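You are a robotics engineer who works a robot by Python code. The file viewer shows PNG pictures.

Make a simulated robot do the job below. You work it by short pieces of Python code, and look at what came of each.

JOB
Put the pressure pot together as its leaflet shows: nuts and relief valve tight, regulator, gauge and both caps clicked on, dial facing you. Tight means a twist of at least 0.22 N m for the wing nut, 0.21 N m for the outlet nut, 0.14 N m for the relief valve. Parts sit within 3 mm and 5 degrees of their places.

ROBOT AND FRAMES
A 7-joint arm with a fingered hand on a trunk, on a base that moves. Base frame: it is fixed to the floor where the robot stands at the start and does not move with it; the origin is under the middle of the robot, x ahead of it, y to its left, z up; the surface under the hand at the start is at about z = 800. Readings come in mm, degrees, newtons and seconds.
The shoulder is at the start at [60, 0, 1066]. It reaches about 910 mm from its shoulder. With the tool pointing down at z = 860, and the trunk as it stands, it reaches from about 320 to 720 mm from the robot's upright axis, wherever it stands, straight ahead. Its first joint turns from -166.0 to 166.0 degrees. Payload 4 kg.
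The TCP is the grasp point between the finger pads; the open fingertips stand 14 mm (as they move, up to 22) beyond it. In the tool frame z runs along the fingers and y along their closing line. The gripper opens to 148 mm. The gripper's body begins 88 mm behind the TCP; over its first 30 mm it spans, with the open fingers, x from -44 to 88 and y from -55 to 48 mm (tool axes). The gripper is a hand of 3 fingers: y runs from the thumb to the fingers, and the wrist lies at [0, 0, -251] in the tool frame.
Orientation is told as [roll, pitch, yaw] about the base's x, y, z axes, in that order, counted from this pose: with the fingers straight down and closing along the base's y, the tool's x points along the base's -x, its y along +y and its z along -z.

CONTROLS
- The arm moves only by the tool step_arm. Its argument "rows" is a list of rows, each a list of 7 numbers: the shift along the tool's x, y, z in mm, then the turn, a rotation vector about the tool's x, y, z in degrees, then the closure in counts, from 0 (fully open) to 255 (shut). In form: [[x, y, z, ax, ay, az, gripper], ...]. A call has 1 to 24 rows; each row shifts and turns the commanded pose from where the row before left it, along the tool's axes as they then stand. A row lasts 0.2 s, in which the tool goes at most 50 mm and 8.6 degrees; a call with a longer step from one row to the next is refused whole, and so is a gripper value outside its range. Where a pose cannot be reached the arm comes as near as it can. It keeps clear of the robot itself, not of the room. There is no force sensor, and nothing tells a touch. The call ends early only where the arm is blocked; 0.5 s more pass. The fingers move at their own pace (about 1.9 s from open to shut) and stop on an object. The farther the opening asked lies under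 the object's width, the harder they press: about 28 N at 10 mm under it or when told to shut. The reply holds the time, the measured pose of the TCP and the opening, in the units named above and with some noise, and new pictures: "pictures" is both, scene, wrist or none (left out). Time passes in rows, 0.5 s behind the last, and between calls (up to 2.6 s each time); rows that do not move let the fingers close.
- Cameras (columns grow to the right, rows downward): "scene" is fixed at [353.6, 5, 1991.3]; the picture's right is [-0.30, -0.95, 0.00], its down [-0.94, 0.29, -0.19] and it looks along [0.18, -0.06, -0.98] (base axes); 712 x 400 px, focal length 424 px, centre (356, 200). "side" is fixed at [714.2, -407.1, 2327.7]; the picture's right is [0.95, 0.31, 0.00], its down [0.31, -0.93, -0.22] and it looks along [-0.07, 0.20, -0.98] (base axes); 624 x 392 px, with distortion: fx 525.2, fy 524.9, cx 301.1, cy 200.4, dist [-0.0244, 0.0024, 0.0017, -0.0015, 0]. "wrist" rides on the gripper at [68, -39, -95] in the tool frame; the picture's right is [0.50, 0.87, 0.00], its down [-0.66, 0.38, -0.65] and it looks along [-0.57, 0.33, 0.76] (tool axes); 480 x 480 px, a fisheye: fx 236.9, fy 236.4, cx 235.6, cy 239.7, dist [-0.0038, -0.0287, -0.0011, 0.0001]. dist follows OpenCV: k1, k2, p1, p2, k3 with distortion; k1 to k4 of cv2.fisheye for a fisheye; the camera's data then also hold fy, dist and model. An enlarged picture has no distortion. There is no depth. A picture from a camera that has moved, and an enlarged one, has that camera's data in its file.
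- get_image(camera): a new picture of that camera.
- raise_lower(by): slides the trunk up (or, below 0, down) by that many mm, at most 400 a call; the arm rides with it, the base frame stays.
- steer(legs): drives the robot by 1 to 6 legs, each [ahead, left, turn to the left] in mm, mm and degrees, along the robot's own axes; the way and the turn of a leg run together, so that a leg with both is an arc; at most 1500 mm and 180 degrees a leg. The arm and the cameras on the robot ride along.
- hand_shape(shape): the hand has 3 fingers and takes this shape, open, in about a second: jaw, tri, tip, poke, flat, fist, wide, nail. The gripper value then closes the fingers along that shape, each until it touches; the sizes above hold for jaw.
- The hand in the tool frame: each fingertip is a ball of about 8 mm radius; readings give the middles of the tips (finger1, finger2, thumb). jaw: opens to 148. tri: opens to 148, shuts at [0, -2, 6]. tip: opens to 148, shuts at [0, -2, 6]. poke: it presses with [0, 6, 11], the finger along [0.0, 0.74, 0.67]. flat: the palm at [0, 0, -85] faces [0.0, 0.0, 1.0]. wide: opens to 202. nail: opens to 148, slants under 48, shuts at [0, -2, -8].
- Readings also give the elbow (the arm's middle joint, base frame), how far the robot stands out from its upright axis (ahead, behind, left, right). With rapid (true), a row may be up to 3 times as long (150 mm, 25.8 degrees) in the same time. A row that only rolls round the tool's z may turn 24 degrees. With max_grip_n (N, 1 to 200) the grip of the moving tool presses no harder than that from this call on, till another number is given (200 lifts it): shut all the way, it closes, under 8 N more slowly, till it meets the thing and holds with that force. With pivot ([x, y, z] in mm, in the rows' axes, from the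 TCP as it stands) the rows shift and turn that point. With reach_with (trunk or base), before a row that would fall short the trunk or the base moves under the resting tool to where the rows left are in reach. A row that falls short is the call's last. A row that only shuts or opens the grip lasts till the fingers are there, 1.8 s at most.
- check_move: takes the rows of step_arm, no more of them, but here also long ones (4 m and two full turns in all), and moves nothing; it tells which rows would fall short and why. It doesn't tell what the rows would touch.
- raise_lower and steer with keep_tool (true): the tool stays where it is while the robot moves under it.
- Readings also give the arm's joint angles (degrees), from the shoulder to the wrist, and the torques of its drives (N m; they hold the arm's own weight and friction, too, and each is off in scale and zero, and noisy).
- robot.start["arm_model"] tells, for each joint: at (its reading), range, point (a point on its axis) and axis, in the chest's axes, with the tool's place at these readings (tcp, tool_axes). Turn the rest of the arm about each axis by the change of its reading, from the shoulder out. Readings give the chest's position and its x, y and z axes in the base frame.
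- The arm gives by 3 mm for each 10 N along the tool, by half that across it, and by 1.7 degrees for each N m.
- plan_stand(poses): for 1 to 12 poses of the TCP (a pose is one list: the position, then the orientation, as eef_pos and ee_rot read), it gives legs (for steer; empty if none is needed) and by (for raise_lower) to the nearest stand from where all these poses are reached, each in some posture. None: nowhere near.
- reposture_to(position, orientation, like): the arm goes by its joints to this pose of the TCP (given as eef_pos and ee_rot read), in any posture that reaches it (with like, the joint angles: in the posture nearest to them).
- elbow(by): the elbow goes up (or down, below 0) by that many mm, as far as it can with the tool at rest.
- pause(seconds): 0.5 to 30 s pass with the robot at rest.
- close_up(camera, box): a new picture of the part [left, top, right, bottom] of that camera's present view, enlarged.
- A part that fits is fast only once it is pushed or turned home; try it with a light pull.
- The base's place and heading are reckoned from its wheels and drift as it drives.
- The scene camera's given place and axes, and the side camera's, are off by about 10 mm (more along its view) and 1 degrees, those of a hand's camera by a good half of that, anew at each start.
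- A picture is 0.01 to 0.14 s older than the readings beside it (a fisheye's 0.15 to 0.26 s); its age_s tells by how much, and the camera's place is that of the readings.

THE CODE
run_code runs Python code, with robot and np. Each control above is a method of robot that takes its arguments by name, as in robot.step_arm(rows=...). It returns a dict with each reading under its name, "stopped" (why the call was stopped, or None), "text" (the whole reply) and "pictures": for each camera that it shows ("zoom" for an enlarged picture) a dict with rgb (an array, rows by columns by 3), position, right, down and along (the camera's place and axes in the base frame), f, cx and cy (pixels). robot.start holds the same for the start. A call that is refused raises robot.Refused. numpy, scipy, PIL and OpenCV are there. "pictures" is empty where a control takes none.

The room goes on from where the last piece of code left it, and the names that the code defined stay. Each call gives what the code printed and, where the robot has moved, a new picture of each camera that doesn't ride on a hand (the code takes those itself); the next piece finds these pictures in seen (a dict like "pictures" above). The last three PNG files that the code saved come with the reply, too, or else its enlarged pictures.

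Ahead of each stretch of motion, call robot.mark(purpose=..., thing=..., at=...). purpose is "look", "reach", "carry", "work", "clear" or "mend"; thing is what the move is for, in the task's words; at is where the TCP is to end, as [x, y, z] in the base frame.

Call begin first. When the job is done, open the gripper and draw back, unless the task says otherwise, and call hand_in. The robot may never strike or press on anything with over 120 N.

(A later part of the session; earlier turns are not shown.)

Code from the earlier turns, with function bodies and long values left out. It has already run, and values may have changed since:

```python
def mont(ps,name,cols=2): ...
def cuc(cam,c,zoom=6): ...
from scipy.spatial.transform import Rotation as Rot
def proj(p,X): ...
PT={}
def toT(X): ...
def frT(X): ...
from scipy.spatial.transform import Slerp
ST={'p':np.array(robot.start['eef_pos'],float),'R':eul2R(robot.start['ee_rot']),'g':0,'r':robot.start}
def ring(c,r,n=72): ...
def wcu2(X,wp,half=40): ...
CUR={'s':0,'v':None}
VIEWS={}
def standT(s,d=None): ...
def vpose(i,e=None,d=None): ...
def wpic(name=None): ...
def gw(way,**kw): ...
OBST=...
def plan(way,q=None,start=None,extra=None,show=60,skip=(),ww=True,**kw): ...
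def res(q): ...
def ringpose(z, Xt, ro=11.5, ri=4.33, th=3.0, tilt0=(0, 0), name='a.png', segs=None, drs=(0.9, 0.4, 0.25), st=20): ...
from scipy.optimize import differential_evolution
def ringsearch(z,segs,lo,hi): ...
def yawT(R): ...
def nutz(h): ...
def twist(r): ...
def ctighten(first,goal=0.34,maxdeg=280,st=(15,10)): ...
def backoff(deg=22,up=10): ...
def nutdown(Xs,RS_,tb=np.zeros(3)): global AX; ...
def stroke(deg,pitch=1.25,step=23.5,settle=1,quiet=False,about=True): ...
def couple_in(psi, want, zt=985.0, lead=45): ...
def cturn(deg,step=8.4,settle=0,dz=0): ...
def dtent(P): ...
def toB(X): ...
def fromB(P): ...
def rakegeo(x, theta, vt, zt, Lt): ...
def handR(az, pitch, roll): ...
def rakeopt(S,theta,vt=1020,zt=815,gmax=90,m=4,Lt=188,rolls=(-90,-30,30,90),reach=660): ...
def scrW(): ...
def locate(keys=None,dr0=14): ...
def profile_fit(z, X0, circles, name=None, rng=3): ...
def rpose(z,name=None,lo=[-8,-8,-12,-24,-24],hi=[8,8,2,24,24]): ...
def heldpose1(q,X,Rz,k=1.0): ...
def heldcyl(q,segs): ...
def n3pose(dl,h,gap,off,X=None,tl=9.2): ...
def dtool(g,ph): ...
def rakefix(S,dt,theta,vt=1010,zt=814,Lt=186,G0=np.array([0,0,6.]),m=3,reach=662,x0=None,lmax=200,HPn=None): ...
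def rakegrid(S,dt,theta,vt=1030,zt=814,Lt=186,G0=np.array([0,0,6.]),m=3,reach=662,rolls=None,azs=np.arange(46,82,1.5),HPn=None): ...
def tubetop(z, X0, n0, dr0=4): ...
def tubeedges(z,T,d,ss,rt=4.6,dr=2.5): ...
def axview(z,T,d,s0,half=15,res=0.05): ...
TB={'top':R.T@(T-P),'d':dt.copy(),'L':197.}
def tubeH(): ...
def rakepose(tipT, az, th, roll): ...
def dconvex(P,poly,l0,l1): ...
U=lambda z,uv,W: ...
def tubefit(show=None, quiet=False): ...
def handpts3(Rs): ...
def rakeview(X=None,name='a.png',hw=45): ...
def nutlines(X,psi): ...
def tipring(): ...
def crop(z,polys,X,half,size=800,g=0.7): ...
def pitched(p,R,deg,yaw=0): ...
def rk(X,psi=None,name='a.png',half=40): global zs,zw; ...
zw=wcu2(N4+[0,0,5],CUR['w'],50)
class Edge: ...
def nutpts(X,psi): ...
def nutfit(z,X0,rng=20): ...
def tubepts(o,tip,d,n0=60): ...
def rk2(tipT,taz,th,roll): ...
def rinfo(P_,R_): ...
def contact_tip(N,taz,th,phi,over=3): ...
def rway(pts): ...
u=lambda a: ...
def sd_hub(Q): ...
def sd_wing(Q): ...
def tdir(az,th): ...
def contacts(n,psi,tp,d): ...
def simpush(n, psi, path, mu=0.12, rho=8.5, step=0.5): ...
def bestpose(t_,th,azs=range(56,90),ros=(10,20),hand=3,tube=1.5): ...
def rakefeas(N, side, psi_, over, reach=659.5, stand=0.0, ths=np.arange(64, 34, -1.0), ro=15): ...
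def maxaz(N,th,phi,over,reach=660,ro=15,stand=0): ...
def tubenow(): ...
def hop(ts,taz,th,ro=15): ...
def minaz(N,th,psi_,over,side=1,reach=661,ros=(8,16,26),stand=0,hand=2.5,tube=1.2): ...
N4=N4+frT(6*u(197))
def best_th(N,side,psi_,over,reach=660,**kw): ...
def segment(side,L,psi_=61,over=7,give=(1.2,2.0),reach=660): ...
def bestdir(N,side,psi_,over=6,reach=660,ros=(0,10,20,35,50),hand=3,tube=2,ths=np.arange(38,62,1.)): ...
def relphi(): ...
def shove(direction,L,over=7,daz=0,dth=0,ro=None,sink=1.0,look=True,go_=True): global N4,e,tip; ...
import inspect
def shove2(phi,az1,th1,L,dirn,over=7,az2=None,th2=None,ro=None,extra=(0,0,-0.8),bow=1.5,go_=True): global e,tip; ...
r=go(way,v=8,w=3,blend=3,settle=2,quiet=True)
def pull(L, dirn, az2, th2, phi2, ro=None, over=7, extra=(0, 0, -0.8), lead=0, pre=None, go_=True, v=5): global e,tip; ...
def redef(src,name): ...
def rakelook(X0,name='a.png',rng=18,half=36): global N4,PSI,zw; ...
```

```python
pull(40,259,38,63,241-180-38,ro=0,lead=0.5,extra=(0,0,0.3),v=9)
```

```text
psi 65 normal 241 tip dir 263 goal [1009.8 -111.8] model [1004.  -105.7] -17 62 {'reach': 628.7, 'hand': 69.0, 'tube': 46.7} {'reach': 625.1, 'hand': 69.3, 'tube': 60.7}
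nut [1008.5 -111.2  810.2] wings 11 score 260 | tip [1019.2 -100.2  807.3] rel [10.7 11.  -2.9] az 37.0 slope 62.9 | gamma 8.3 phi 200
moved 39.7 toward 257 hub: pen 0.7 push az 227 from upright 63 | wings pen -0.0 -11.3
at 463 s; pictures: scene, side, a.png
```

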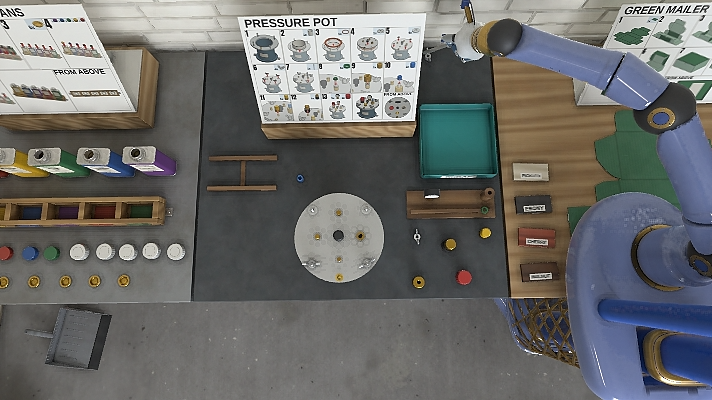

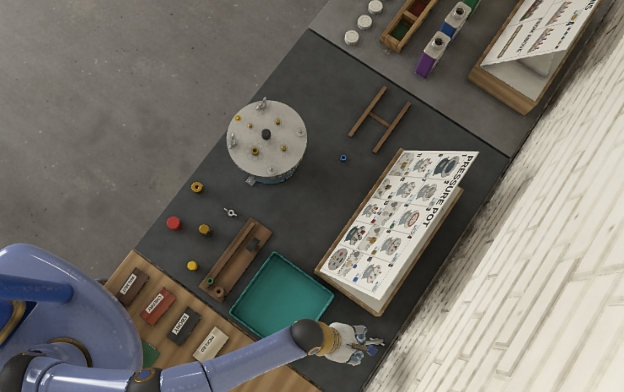

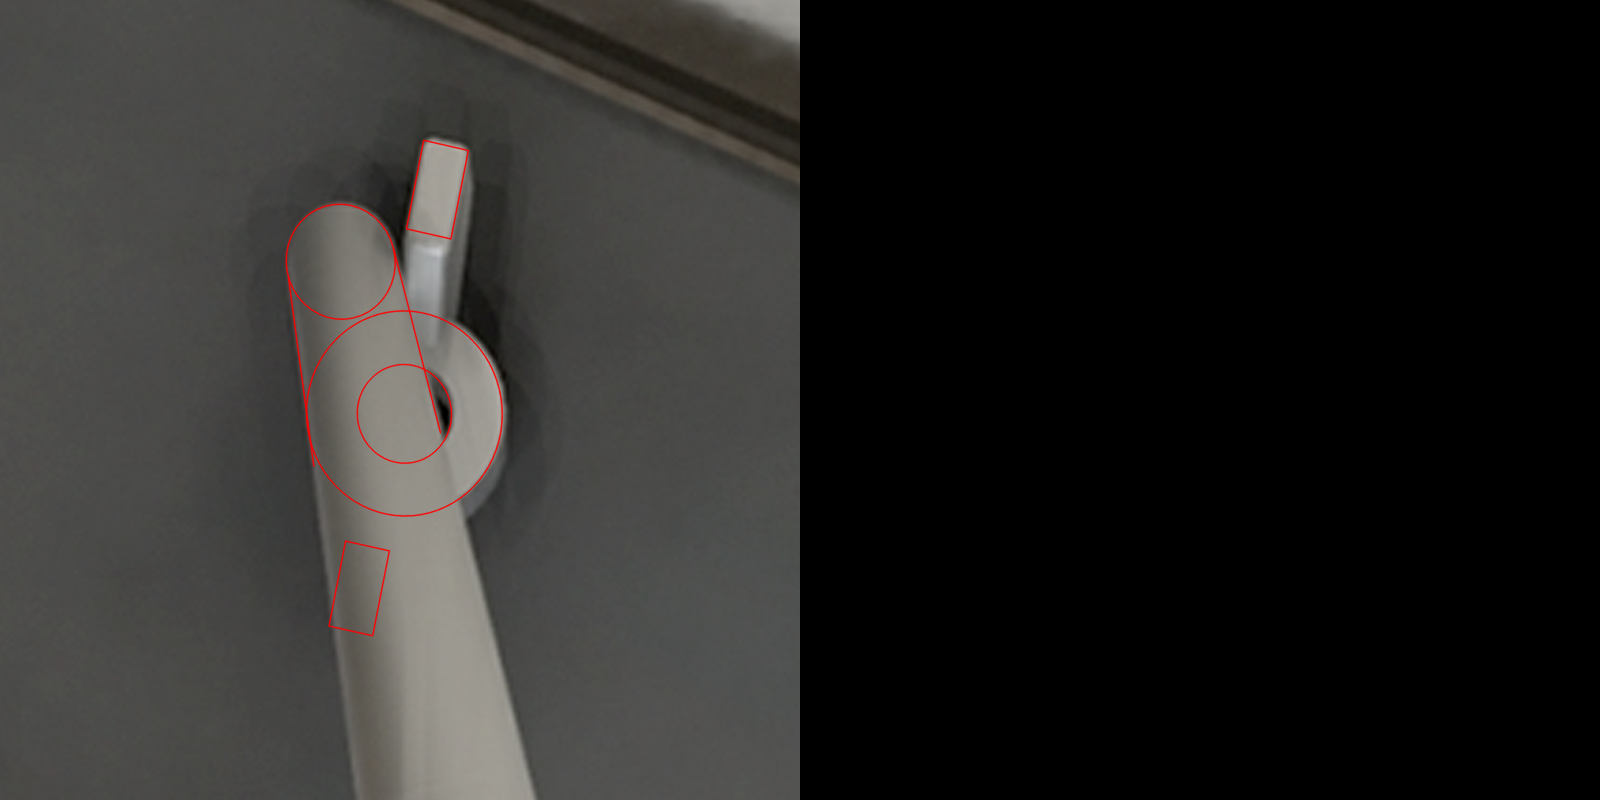

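```python
pull(70,231,33,66,226-180-33,ro=0,lead=0,extra=(0,0,0.3),v=11)
```

```text
psi 67 normal 226 tip dir 232 goal [ 964.4 -165.6] model [ 962.8 -147.7] -83 61 {'reach': 603.9, 'hand': 85.7, 'tube': 79.0} {'reach': 583.7, 'hand': 101.2, 'tube': 103.9}
nut [ 970.8 -164.8  810.2] wings 22 score 302 | tip [ 979.3 -151.9  806. ] rel [ 8.6 12.9 -4.2] az 33.1 slope 64.8 | gamma 8.0 phi 208
moved 65.6 toward 235 hub: pen 0.6 push az 241 from upright 67 | wings pen -0.9 -11.4
at 466 s; pictures: scene, side, a.png
```

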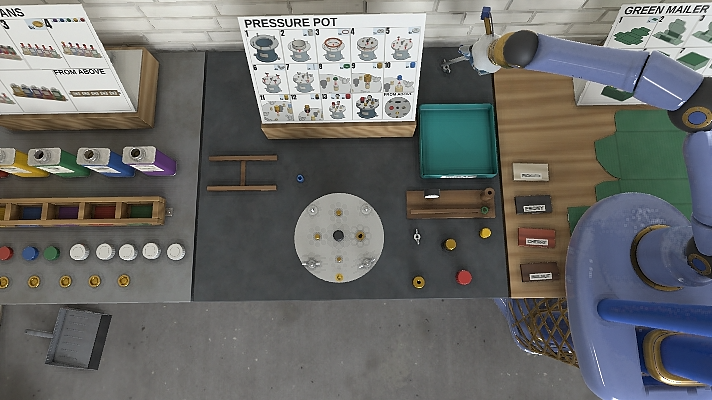

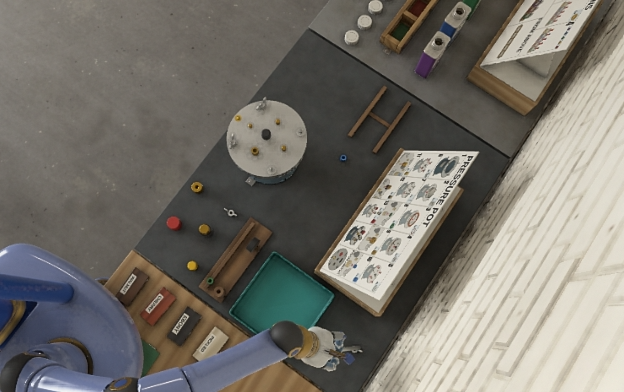

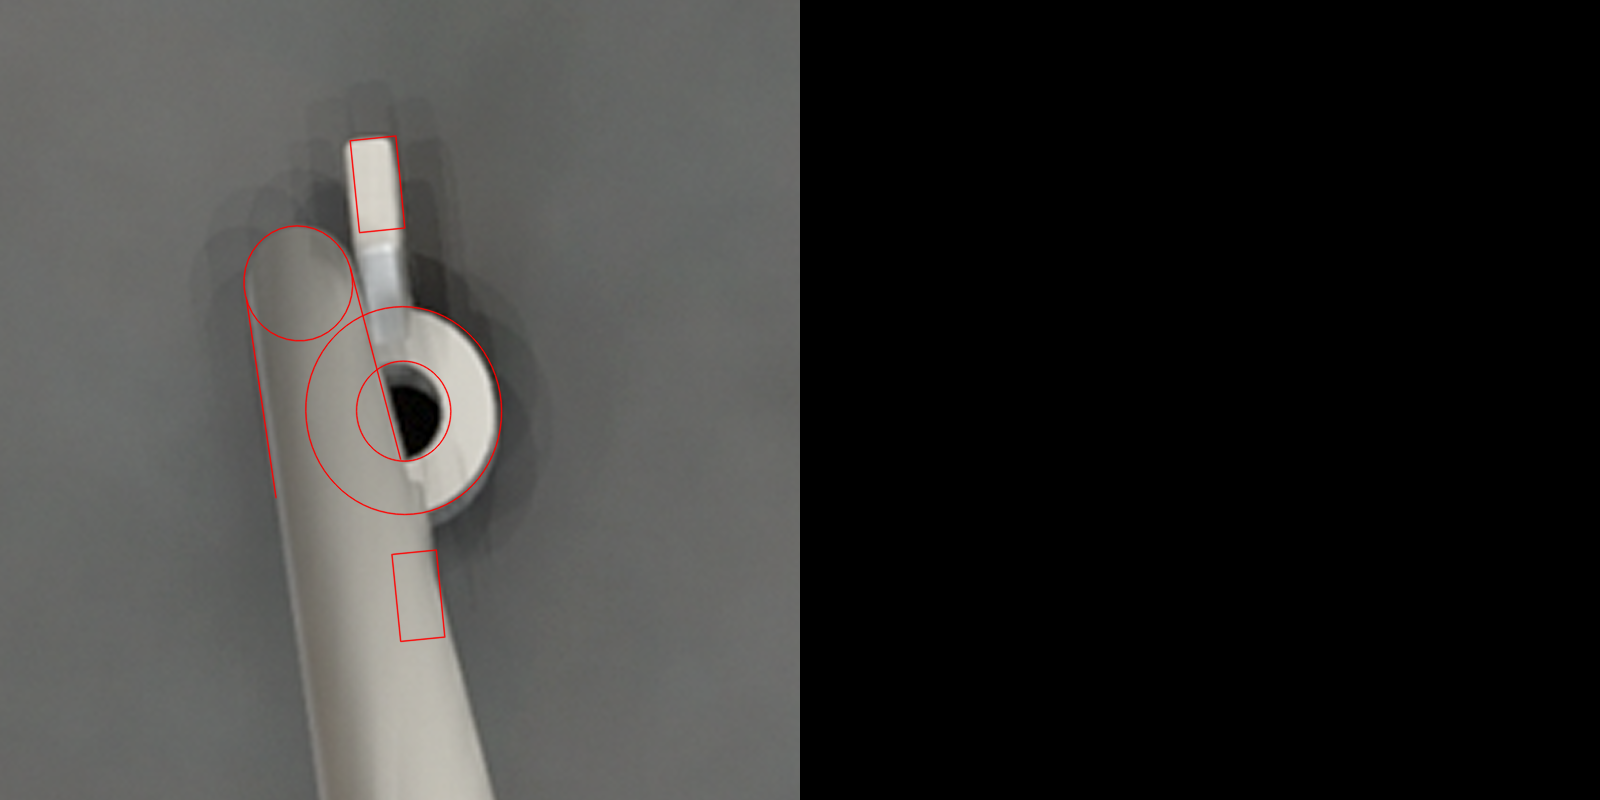

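```python
pull(35,245,31,66,227-180-31,ro=0,lead=0,extra=(0,0,0.3),v=9)
```

```text
psi 67 normal 227 tip dir 251 goal [ 956.  -196.5] model [ 952.4 -190.5] -22 65 {'reach': 574.8, 'hand': 104.3, 'tube': 105.1} {'reach': 565.1, 'hand': 107.9, 'tube': 100.0}
nut [ 956.2 -194.8  810.2] wings 7 score 268 | tip [ 966.9 -184.3  808.5] rel [10.7 10.5 -1.7] az 32.1 slope 66.3 | gamma 8.3 phi 207
moved 33.3 toward 244 hub: pen 0.0 push az 226 from upright 54 | wings pen -0.8 -12.0
at 468 s; pictures: scene, side, a.png
```

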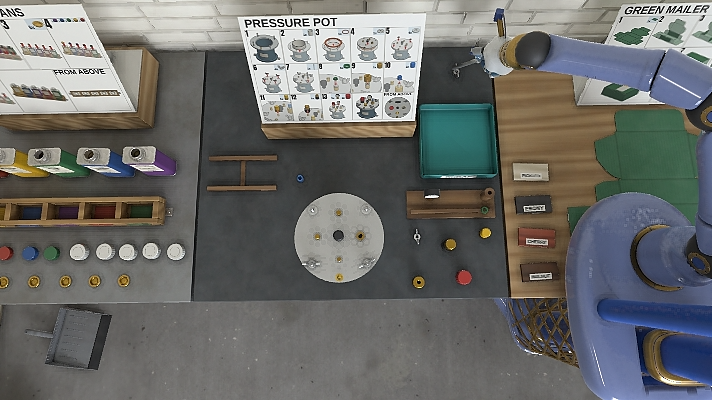

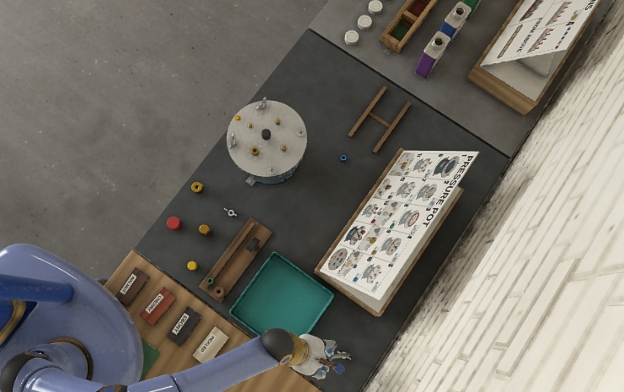

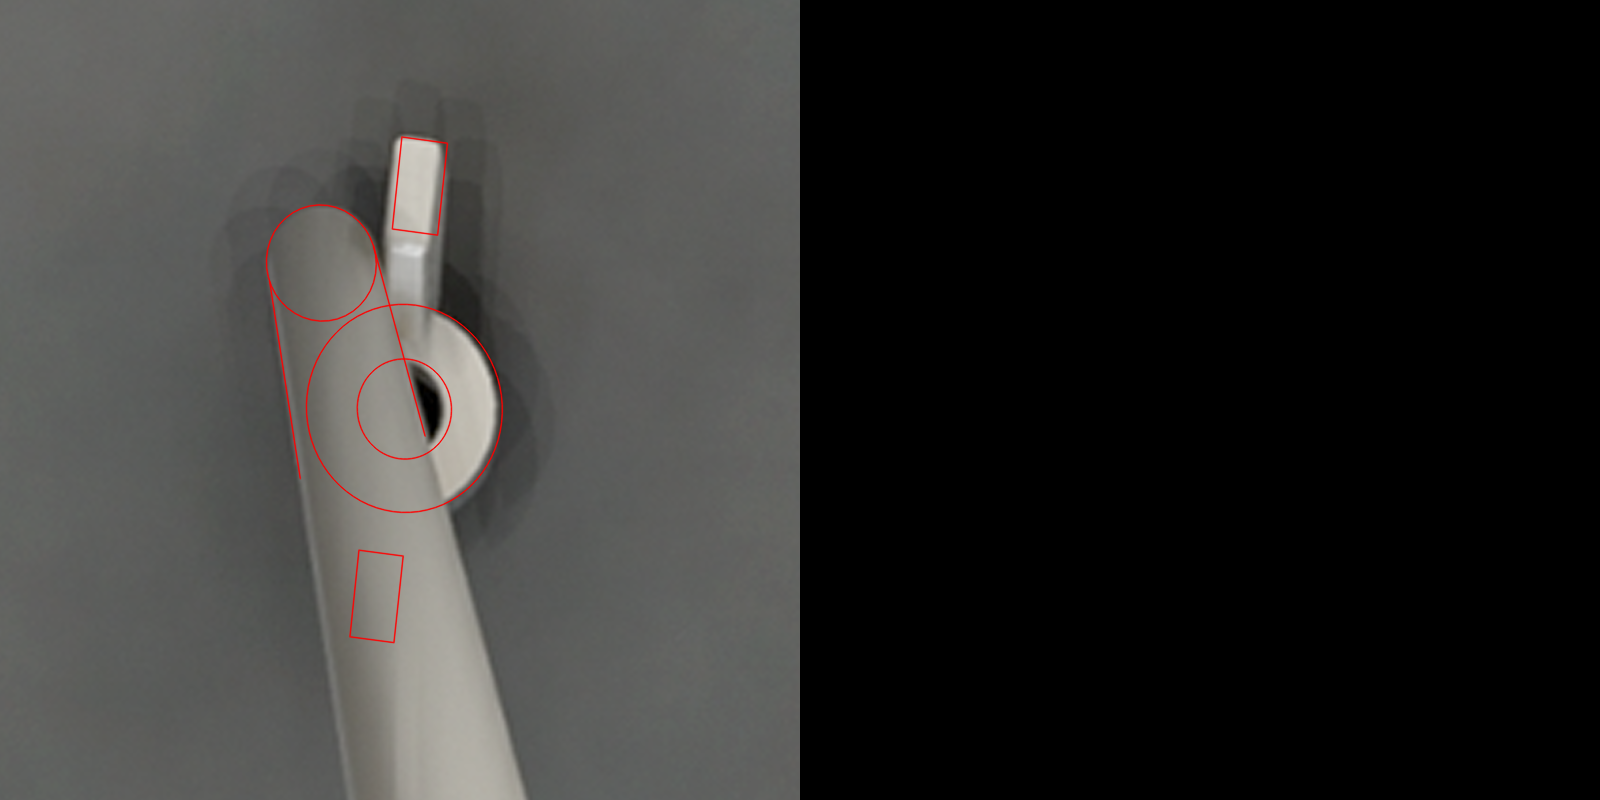

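```python
pull(45,230,28,66,221-180-28,ro=0,lead=0,extra=(0,0,0.3),v=10)
```

```text
psi 67 normal 221 tip dir 232 goal [ 927.3 -229.3] model [ 924.1 -220.8] -39 52 {'reach': 545.2, 'hand': 122.8, 'tube': 87.2} {'reach': 525.2, 'hand': 133.4, 'tube': 73.6}
nut [ 928.  -229.5  810.2] wings 174 score 288 | tip [ 941.8 -221.2  804.7] rel [13.8  8.3 -5.5] az 26.3 slope 65.5 | gamma 7.9 phi 209
moved 44.7 toward 231 hub: pen 0.8 push az 212 from upright 64 | wings pen -11.4 -0.1
at 470 s; pictures: scene, side, a.png
```

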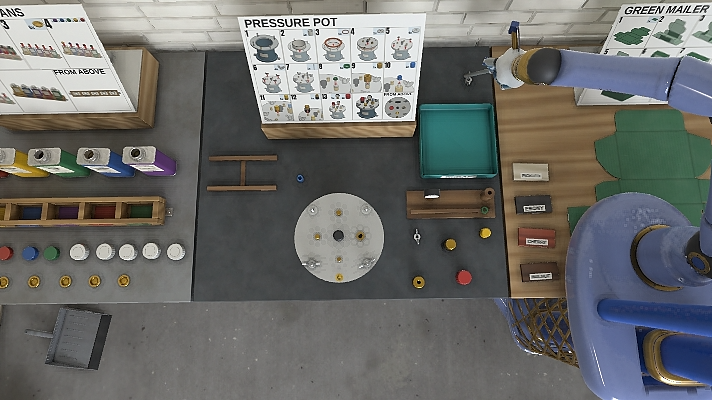

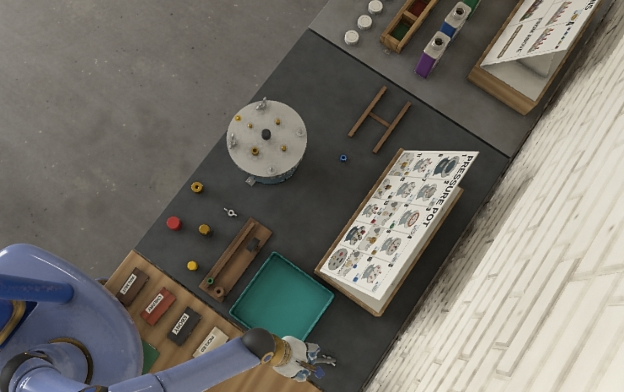

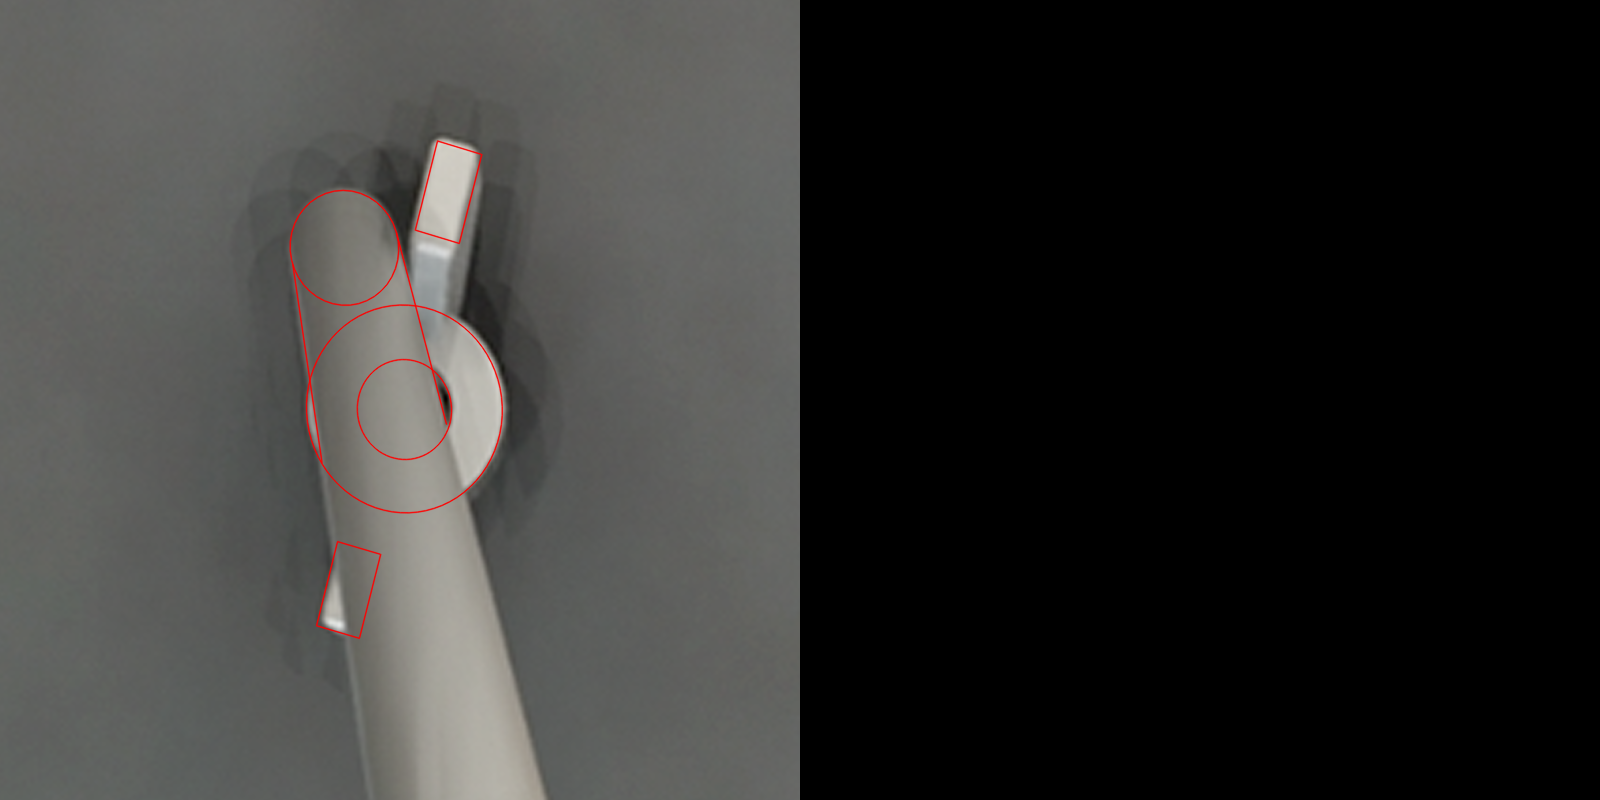

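```python
pull(42,220,26,66,212-180-26,ro=0,lead=0,extra=(0,0,0.5),v=10)
```

```text
psi 66 normal 212 tip dir 220 goal [ 895.8 -256.5] model [ 894.3 -245.9] 122 63 {'reach': 506.5, 'hand': 131.0, 'tube': 59.7} {'reach': 488.1, 'hand': 132.1, 'tube': 45.3}
nut [ 897.4 -256.6  810.2] wings 171 score 292 | tip [ 910.6 -249.   807.4] rel [13.1  7.5 -2.8] az 26.1 slope 66.0 | gamma 7.7 phi 210
moved 40.8 toward 222 hub: pen 0.5 push az 210 from upright 67 | wings pen -11.6 -0.5
at 472 s; pictures: scene, side, a.png
```

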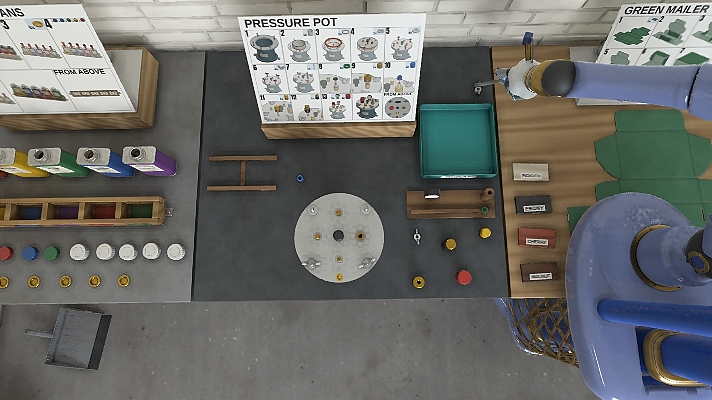

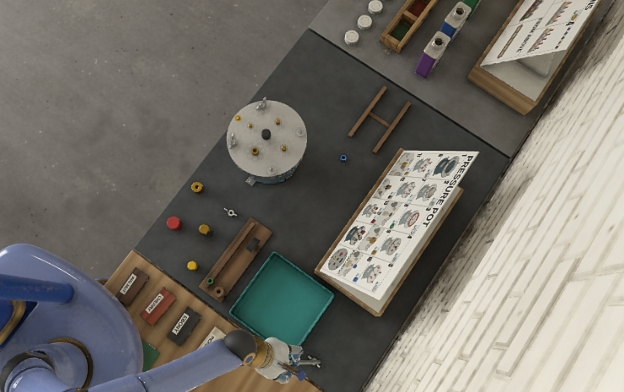

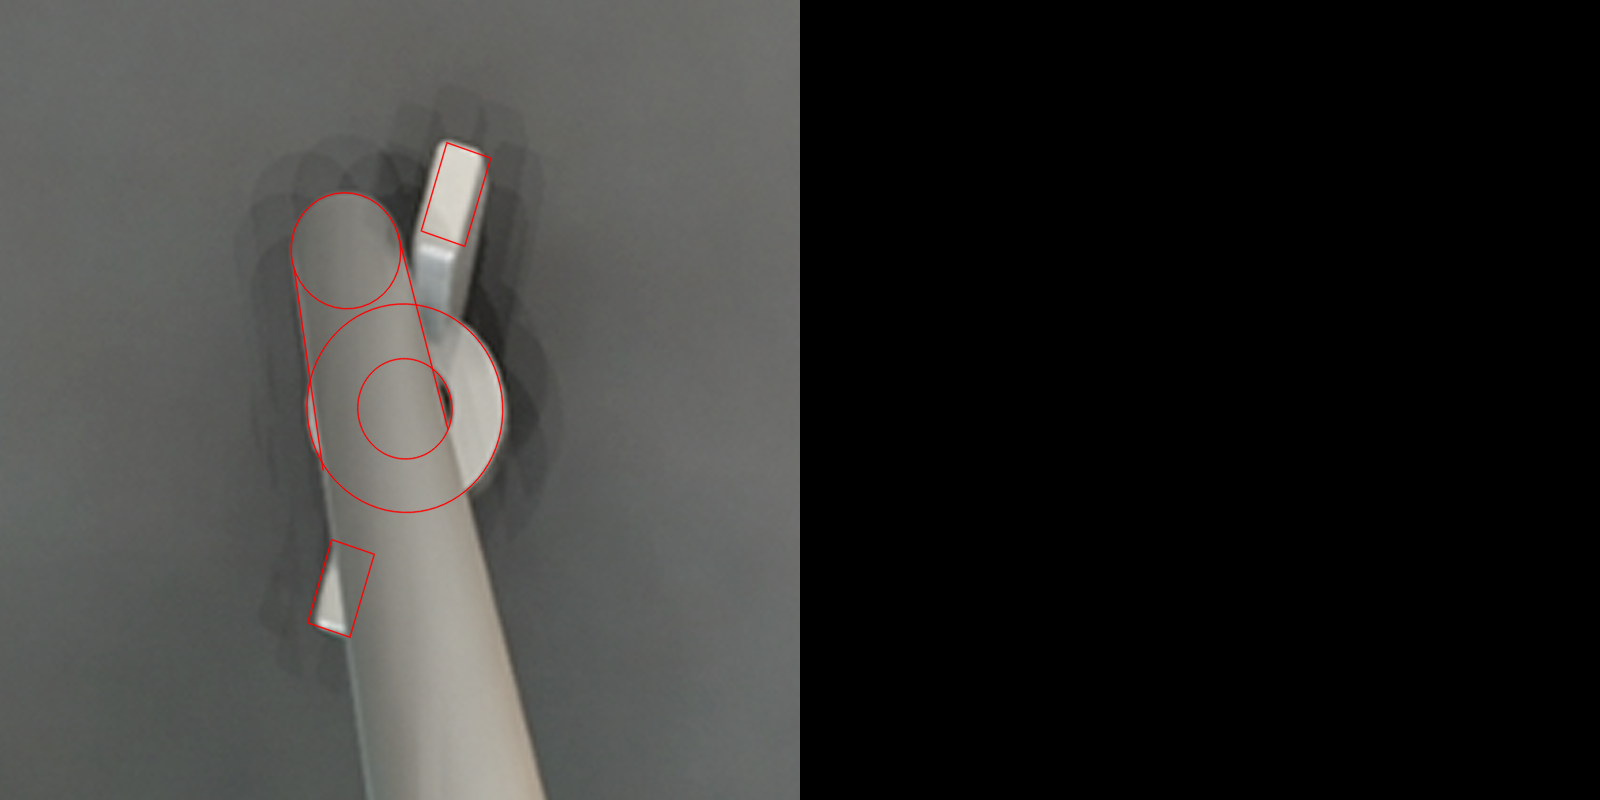

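```python
PT['n4']=N4.copy(); PSI4=PSI
print({k:v for k,v in r.items() if k in('joints','joint_angles','elbow','q')}, list(r.keys()))
print(list(OBST), list(PT))
```

```text
{'elbow': [508.0, -617.0, 1108.9]} ['stopped', 'text', 'clock', 'eef_pos', 'ee_rot', 'finger_gap', 'shape', 'fingertips', 'joint angles', 'joint torques', 'elbow', "joints allow a turn about the tool's z of", 'trunk travel left (down, up)', 'robot x, y, heading', 'stands out', 'chest position', 'chest axes', 'pictures']
['table', 'wall', 'box', 'tent', 'pot', 'cans', 'lbox', 'tray', 'gauge', 'stand', 'studs', 'holder', 'mailer', 'reg', 'n3', 'sock'] ['h1', 'h2', 'h3', 'h4', 'hk', 'w1', 'w2', 'w3', 'w4', 'gr', 'on', 'n1', 'n2', 'n3', 'tube', 'bore', 'scr0', 'scr1', 'scr2', 'scr3', 'gask', 'port', 'flange', 'knob', 'f1', 'f2', 'th', 'liner', 'lt6', 'lb6', 'sBL', 'sBR', 'sFL', 'sFR', 'key', 'P', 'R', 'G', 'V', 'K', 'Y', 'bc', 'reg', 'n4']
at 472 s; pictures: none, as the robot has not moved
```

```python
print(r['joint angles'], r['trunk travel left (down, up)'], toT(PT['tube']), toT(PT['bore']))
def alignR(R,dtool,dworld,spin=0):
    a=R@dtool; ax=np.cross(a,dworld); s=np.linalg.norm(ax); M=Rot.from_rotvec(ax/max(s,1e-9)*np.arctan2(s,a@dworld)).as_matrix()
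    return Rot.from_rotvec(np.radians(spin)*np.array([0,0,1.])).as_matrix()@M@R
P,R=vpose(CUR['v']); SOCK=frT([573,-253.7,848.0])
tipT=TB['top']+TB['d']*TB['L']
for spin in (0,20,40):
    Rv=alignR(R,TB['d'],np.array([0,0,-1.]),spin); print(spin,yawT(standT(CUR['s'])[0].T@Rv))
    c,_,_=tubenow()
    R1=Slerp([0,1],Rot.from_matrix([R,Rv]))(0.25).as_matrix(); R2=Slerp([0,1],Rot.from_matrix([R,Rv]))(0.9).as_matrix()
    way=[(frT(c+3*u(50)+[0,0,4])-R@tipT,R,255,5),(frT(c+[5,6,25])-R@tipT,R,255,14),(frT(c+[-25,4,85])-R1@tipT,R1,255,30),(SOCK+frT([50,0,50])-frT([0,0,0])-R2@tipT,R2,255,36),(SOCK+[0,0,14]-Rv@tipT,Rv,255,20)]
    ps,Q=plan(way,extra=tubeH(),v=36,w=6)
```

```text
[-26.0, 89.6, 72.5, 28.1, 129.4, -29.4, -80.5] [-549.0, 41.0] [ 573.46 -253.37 1003.02] [447.08 156.54 951.8 ]
0 160.8515962042212
rows 16 q end [-34.  22.  41. 100. 158. -69.  13.] qmin [-34.  21.  31.  85. 125. -72.  -1.] qmax [-19.  35.  42. 100. 158. -41.  14.] {'table': (8.0, 'held', 0), 'tray': (46.4, 'held', 0), 'holder': (56.7, 'held', 15), 'sock': (13.0, 'held', 15)}
20 180.8515962042212
rows 16 q end [-31.  21.  45. 103. 155. -66.  -5.] qmin [-31.  20.  31.  86. 125. -69.  -9.] qmax [-18.  35.  46. 103. 155. -41.  14.] {'table': (8.0, 'held', 0), 'tray': (46.4, 'held', 0), 'holder': (56.7, 'held', 15), 'sock': (13.0, 'held', 15)}
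40 -159.1484037957788
rows 16 q end [-26.  21.  50. 105. 154. -63. -24.] qmin [-26.  20.  31.  87. 125. -66. -26.] qmax [-15.  35.  51. 105. 154. -41.  14.] {'table': (8.0, 'held', 0), 'tray': (46.4, 'held', 0), 'holder': (56.7, 'held', 15), 'sock': (13.0, 'held', 15)}
at 472 s; pictures: none, as the robot has not moved
```

```python
print([j['range'] for j in robot.start['arm_model']['joints']] if 'joints' in robot.start['arm_model'] else robot.start['arm_model']); print(ST['r']['joint angles'])
spin=20; Rv=alignR(R,TB['d'],np.array([0,0,-1.]),spin)
R1=Slerp([0,1],Rot.from_matrix([R,Rv]))(0.25).as_matrix(); R2=Slerp([0,1],Rot.from_matrix([R,Rv]))(0.9).as_matrix()
way=[(frT(c+3*u(50)+[0,0,4])-R@tipT,R,255,5),(frT(c+[5,6,25])-R@tipT,R,255,14),(frT(c+[-25,4,85])-R1@tipT,R1,255,30),(SOCK+frT([50,0,50])-frT([0,0,0])-R2@tipT,R2,255,36),(SOCK+[0,0,14]-Rv@tipT,Rv,255,20)]
print(gw(way,check=True))
```

```text
{'at': [7.29, -15.52, -40.16, 103.69, -9.94, 88.32, -136.11], 'range': [[-164.0, 164.0], [-84.0, 118.0], [-147.0, 147.0], [2.0, 147.0], [-164.0, 164.0], [-115.0, 115.0], [-172.0, 172.0]], 'point': [[60.0, 0.0, -161.7], [60.0, 0.0, 0.2], [33.2, 3.4, 97.5], [-5.6, -15.4, 332.0], [62.3, -95.1, 364.9], [214.7, -253.5, 358.4], [214.7, -253.5, 288.4]], 'axis': [[0.0, 0.0, -1.0], [0.1269, 0.9919, 0.0], [-0.2654, 0.0339, 0.9636], [0.7134, 0.6792, 0.1725], [0.6929, -0.7204, -0.0294], [0.7207, 0.6932, 0.0001], [0.0, 0.0001, -1.0]], 'slides': [False, False, False, False, False, False, False], 'tcp': [214.7, -253.4, 107.7], 'tool_axes': [[-1.0, 0.0, 0.0], [0.0, 1.0, 0.0001], [0.0, 0.0001, -1.0]]}
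[-19.8, 35.2, 31.8, 97.7, 125.0, -40.8, 14.4]
every row is in reach
fingertips at the last pose, as now bent (base frame): [[480.0, -409.0, 1052.0], [466.0, -407.0, 1050.0], [478.0, -394.0, 1050.0]]
at 472 s; pictures: scene, side
```

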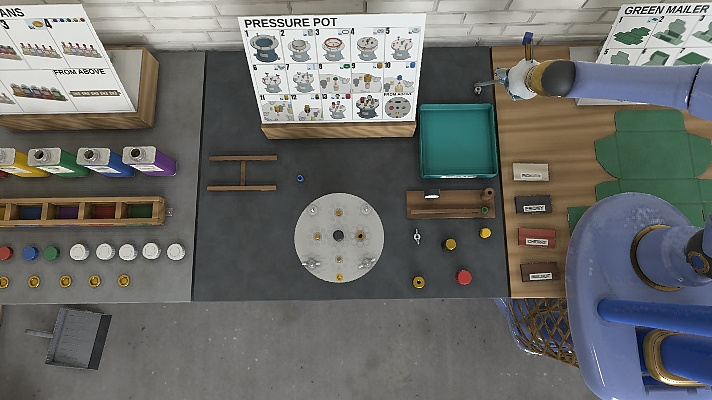

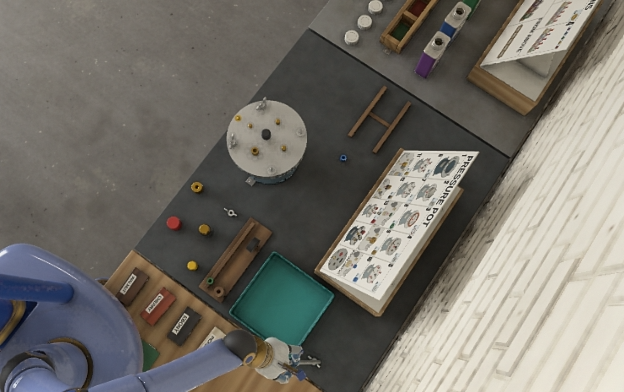

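```python
robot.mark(purpose="carry",thing="dip tube (back into its holder)",at=[float(x) for x in SOCK+[0,0,-43]-Rv@tipT])
r=gw(way,v=36,w=6,blend=12,settle=2,quiet=True); print(r['joint angles'],r['trunk travel left (down, up)'])
wpic(); tip=tubefit()
zs=cuc('scene',proj(dict(seen['scene']),SOCK)[0],6); zw=wcu2(SOCK,CUR['w'],35)
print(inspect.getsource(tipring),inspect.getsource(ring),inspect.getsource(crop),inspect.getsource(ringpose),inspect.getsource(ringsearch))
mont([crop(z_,[ring(SOCK,5.53)]+tipring(),SOCK+[0,0,6],30) for z_ in (zs,zw)],'a.png')
```

```text
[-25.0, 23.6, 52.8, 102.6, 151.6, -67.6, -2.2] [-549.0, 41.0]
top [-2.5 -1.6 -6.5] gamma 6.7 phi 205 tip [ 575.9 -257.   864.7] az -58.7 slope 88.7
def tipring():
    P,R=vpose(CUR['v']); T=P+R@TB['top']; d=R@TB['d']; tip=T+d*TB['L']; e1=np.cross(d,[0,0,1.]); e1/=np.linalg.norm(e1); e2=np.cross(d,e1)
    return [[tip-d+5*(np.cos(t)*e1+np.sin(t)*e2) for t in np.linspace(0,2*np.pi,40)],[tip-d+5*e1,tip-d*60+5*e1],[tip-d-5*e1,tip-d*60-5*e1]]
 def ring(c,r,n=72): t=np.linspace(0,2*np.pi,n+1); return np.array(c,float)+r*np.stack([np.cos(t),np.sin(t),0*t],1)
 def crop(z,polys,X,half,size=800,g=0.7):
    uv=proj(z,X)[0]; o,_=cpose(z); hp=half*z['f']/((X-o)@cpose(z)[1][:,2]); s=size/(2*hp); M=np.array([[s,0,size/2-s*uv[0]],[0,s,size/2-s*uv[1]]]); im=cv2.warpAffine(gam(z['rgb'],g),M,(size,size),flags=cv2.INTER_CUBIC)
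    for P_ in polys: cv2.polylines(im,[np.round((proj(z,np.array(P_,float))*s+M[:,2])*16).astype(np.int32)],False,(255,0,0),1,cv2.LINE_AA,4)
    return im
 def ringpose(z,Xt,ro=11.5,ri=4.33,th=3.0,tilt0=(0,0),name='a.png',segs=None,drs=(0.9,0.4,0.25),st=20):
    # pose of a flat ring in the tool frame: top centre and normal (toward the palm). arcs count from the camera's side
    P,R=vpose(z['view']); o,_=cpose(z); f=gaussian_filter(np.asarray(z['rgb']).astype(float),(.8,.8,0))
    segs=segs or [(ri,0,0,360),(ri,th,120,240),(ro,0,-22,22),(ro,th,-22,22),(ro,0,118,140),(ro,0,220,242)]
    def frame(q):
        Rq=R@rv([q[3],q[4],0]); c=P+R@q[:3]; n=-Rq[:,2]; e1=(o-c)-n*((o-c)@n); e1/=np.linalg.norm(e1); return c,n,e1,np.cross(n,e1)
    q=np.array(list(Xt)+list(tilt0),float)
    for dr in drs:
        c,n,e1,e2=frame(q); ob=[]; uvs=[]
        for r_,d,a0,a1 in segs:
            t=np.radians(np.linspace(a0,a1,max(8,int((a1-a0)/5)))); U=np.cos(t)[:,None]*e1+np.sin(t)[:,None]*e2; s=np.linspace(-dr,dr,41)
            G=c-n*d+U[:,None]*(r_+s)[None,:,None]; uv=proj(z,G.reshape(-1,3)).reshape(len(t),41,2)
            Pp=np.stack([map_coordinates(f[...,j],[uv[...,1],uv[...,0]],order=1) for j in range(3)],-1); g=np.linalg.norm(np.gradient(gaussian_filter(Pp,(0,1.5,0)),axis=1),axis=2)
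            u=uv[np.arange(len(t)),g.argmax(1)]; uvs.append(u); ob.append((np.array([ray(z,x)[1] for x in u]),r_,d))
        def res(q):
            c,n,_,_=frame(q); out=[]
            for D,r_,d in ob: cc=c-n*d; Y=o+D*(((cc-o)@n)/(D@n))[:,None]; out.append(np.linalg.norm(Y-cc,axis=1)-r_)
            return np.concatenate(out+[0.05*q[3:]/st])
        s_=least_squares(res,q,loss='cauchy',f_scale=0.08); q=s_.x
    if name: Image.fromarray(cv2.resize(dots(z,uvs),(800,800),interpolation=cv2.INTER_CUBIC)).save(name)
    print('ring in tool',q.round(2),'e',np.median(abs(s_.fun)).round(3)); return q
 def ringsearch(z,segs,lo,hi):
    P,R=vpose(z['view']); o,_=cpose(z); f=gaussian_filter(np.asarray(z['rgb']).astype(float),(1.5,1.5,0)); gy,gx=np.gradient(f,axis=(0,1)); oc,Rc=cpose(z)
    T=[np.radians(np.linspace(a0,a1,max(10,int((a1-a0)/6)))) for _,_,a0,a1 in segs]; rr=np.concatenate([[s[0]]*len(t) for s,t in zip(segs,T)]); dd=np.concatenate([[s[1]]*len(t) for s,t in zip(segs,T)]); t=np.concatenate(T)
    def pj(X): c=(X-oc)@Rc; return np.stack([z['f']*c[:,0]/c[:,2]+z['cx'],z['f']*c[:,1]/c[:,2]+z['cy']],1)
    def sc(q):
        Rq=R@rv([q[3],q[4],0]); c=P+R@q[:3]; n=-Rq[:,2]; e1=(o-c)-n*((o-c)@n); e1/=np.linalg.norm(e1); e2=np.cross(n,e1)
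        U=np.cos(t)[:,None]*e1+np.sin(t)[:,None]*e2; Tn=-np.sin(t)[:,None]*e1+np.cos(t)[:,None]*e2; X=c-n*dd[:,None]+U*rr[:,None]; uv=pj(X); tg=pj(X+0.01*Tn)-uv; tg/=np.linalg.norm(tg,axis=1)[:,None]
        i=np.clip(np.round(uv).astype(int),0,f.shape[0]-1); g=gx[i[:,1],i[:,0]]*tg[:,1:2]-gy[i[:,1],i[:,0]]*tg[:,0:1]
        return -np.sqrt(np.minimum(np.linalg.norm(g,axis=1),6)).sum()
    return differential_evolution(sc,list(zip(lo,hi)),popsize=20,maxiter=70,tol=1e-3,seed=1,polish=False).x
at 476 s; pictures: scene, side, a.png
```

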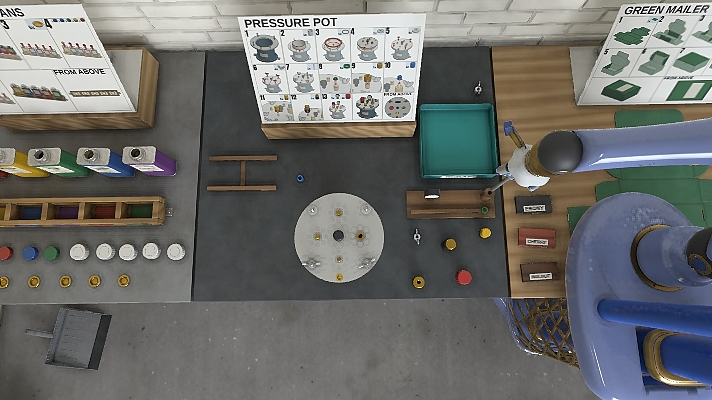

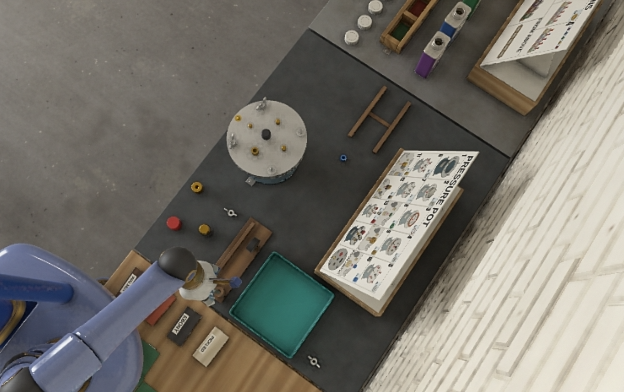

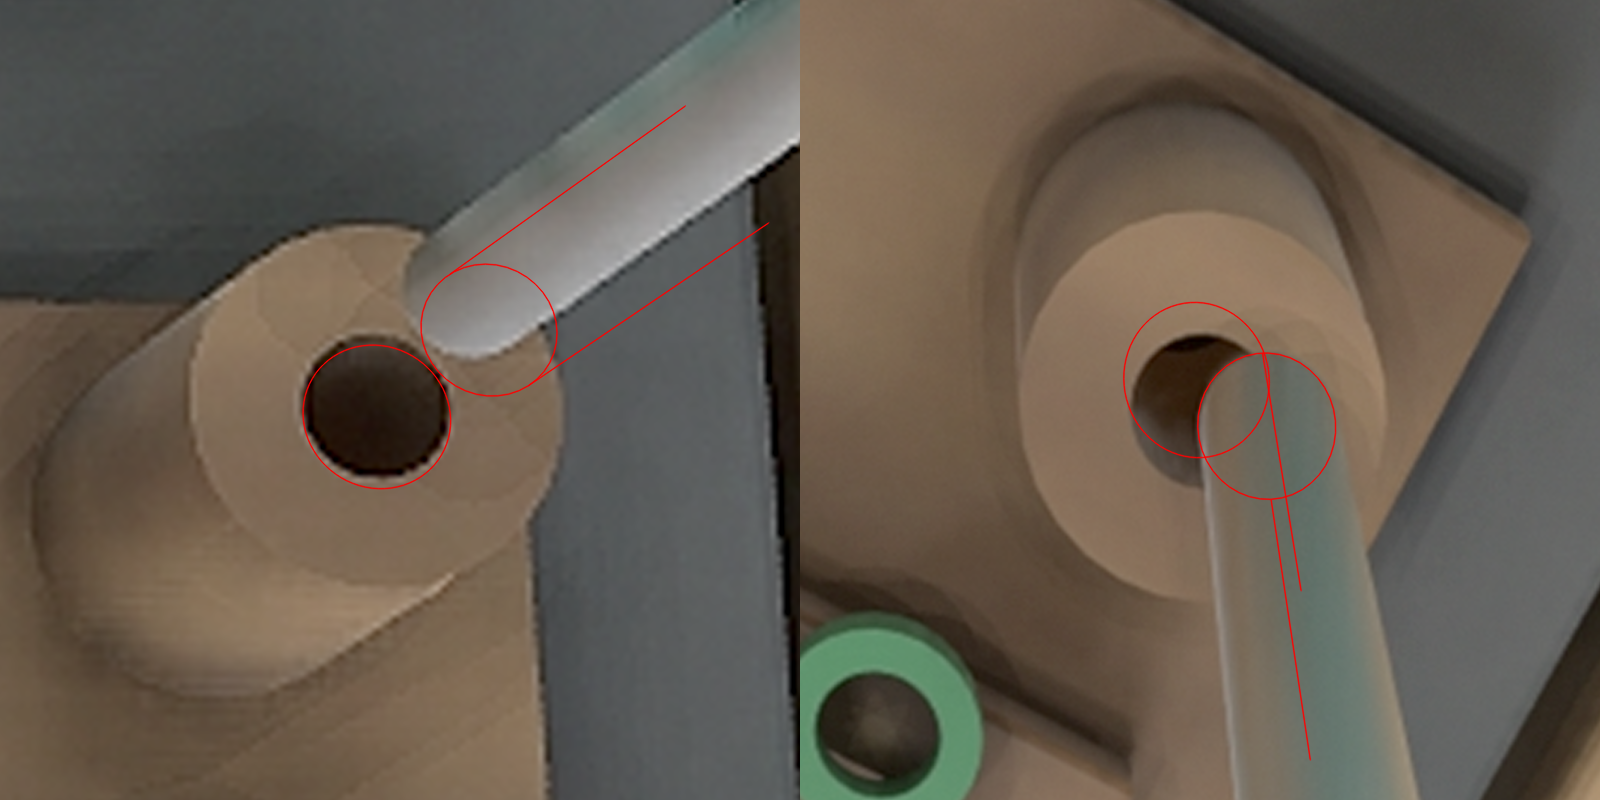

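```python
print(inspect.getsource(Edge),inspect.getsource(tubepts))
def circpts(C,radii,n=48,dz=None):
    t=np.linspace(0,2*np.pi,n,endpoint=False); U=np.stack([np.cos(t),np.sin(t),0*t],1); T=np.stack([-np.sin(t),np.cos(t),0*t],1)
    return np.vstack([C+r_*U for r_ in radii]),np.vstack([T]*len(radii))
def holelook(H0,radii,cam='scene',rng=4,name='a.png',half=30,fit=True):
    global zs,zw
    wpic(); tip=tubefit(quiet=True); zs=cuc(cam,proj(dict(seen[cam]),H0)[0],6); zw=wcu2(H0,CUR['w'],35); Es,Ew=Edge(zs,1.2),Edge(zw,1.2)
    H=H0
    if fit: q=differential_evolution(lambda q:-Es.sc(*circpts(H0+[q[0],q[1],0],radii)),[(-rng,rng)]*2,popsize=25,maxiter=50,tol=1e-3,seed=1,polish=False).x; H=H0+[q[0],q[1],0]
    d=vpose(CUR['v'])[1]@TB['d']; Xn,Tn=circpts(H,radii); Xt,Tt=tubepts(Es.o,tip,d)
    e=differential_evolution(lambda e:-Es.sc(Xt+e,Tt)-Ew.sc(Xn-e,Tn)+0.5*e@e,[(-6,6)]*3,popsize=30,maxiter=70,tol=1e-3,seed=1,polish=False).x
    VIEWS[CUR['v']]['e'][:3]+=standT(CUR['s'])[0].T@e; tip=tip+e; dT=toT(d)
    print('hole',toT(H).round(1),'tip rel',toT(tip-H).round(2),'tube dir',dT.round(3),'e',toT(e).round(1),'gamma %.1f'%np.degrees(np.arccos(TB['d'][2])))
    mont([crop(z_,[ring(H,r_) for r_ in radii]+tipring(),H+[0,0,4],half) for z_ in (zs,zw)],name); return H,tip
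H,tip=holelook(SOCK,[5.53,13.9])
```

```text
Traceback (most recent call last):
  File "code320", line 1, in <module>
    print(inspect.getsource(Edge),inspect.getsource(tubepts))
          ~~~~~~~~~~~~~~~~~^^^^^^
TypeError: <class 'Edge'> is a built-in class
at 476 s; pictures: none, as the robot has not moved
```

```python
def circpts(C,radii,n=48,dz=None):
    t=np.linspace(0,2*np.pi,n,endpoint=False); U=np.stack([np.cos(t),np.sin(t),0*t],1); T=np.stack([-np.sin(t),np.cos(t),0*t],1)
    return np.vstack([C+r_*U for r_ in radii]),np.vstack([T]*len(radii))
def holelook(H0,radii,cam='scene',rng=4,name='a.png',half=30,fit=True):
    global zs,zw
    wpic(); tip=tubefit(quiet=True); zs=cuc(cam,proj(dict(seen[cam]),H0)[0],6); zw=wcu2(H0,CUR['w'],35); Es,Ew=Edge(zs,1.2),Edge(zw,1.2)
    H=H0
    if fit: q=differential_evolution(lambda q:-Es.sc(*circpts(H0+[q[0],q[1],0],radii)),[(-rng,rng)]*2,popsize=25,maxiter=50,tol=1e-3,seed=1,polish=False).x; H=H0+[q[0],q[1],0]
    d=vpose(CUR['v'])[1]@TB['d']; Xn,Tn=circpts(H,radii); Xt,Tt=tubepts(Es.o,tip,d)
    e=differential_evolution(lambda e:-Es.sc(Xt+e,Tt)-Ew.sc(Xn-e,Tn)+0.5*e@e,[(-6,6)]*3,popsize=30,maxiter=70,tol=1e-3,seed=1,polish=False).x
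    VIEWS[CUR['v']]['e'][:3]+=standT(CUR['s'])[0].T@e; tip=tip+e; dT=toT(d)
    print('hole',toT(H).round(1),'tip rel',toT(tip-H).round(2),'tube dir',dT.round(3),'e',toT(e).round(1),'gamma %.1f'%np.degrees(np.arccos(TB['d'][2])))
    mont([crop(z_,[ring(H,r_) for r_ in radii]+tipring(),H+[0,0,4],half) for z_ in (zs,zw)],name); return H,tip
H,tip=holelook(SOCK,[5.53,13.9])
```

```text
hole [ 573.8 -253.6  848. ] tip rel [ 4.64 -1.67 16.94] tube dir [ 0.01 -0.02 -1.  ] e [2.6 1.5 0.1] gamma 6.7
at 476 s; pictures: a.png
```

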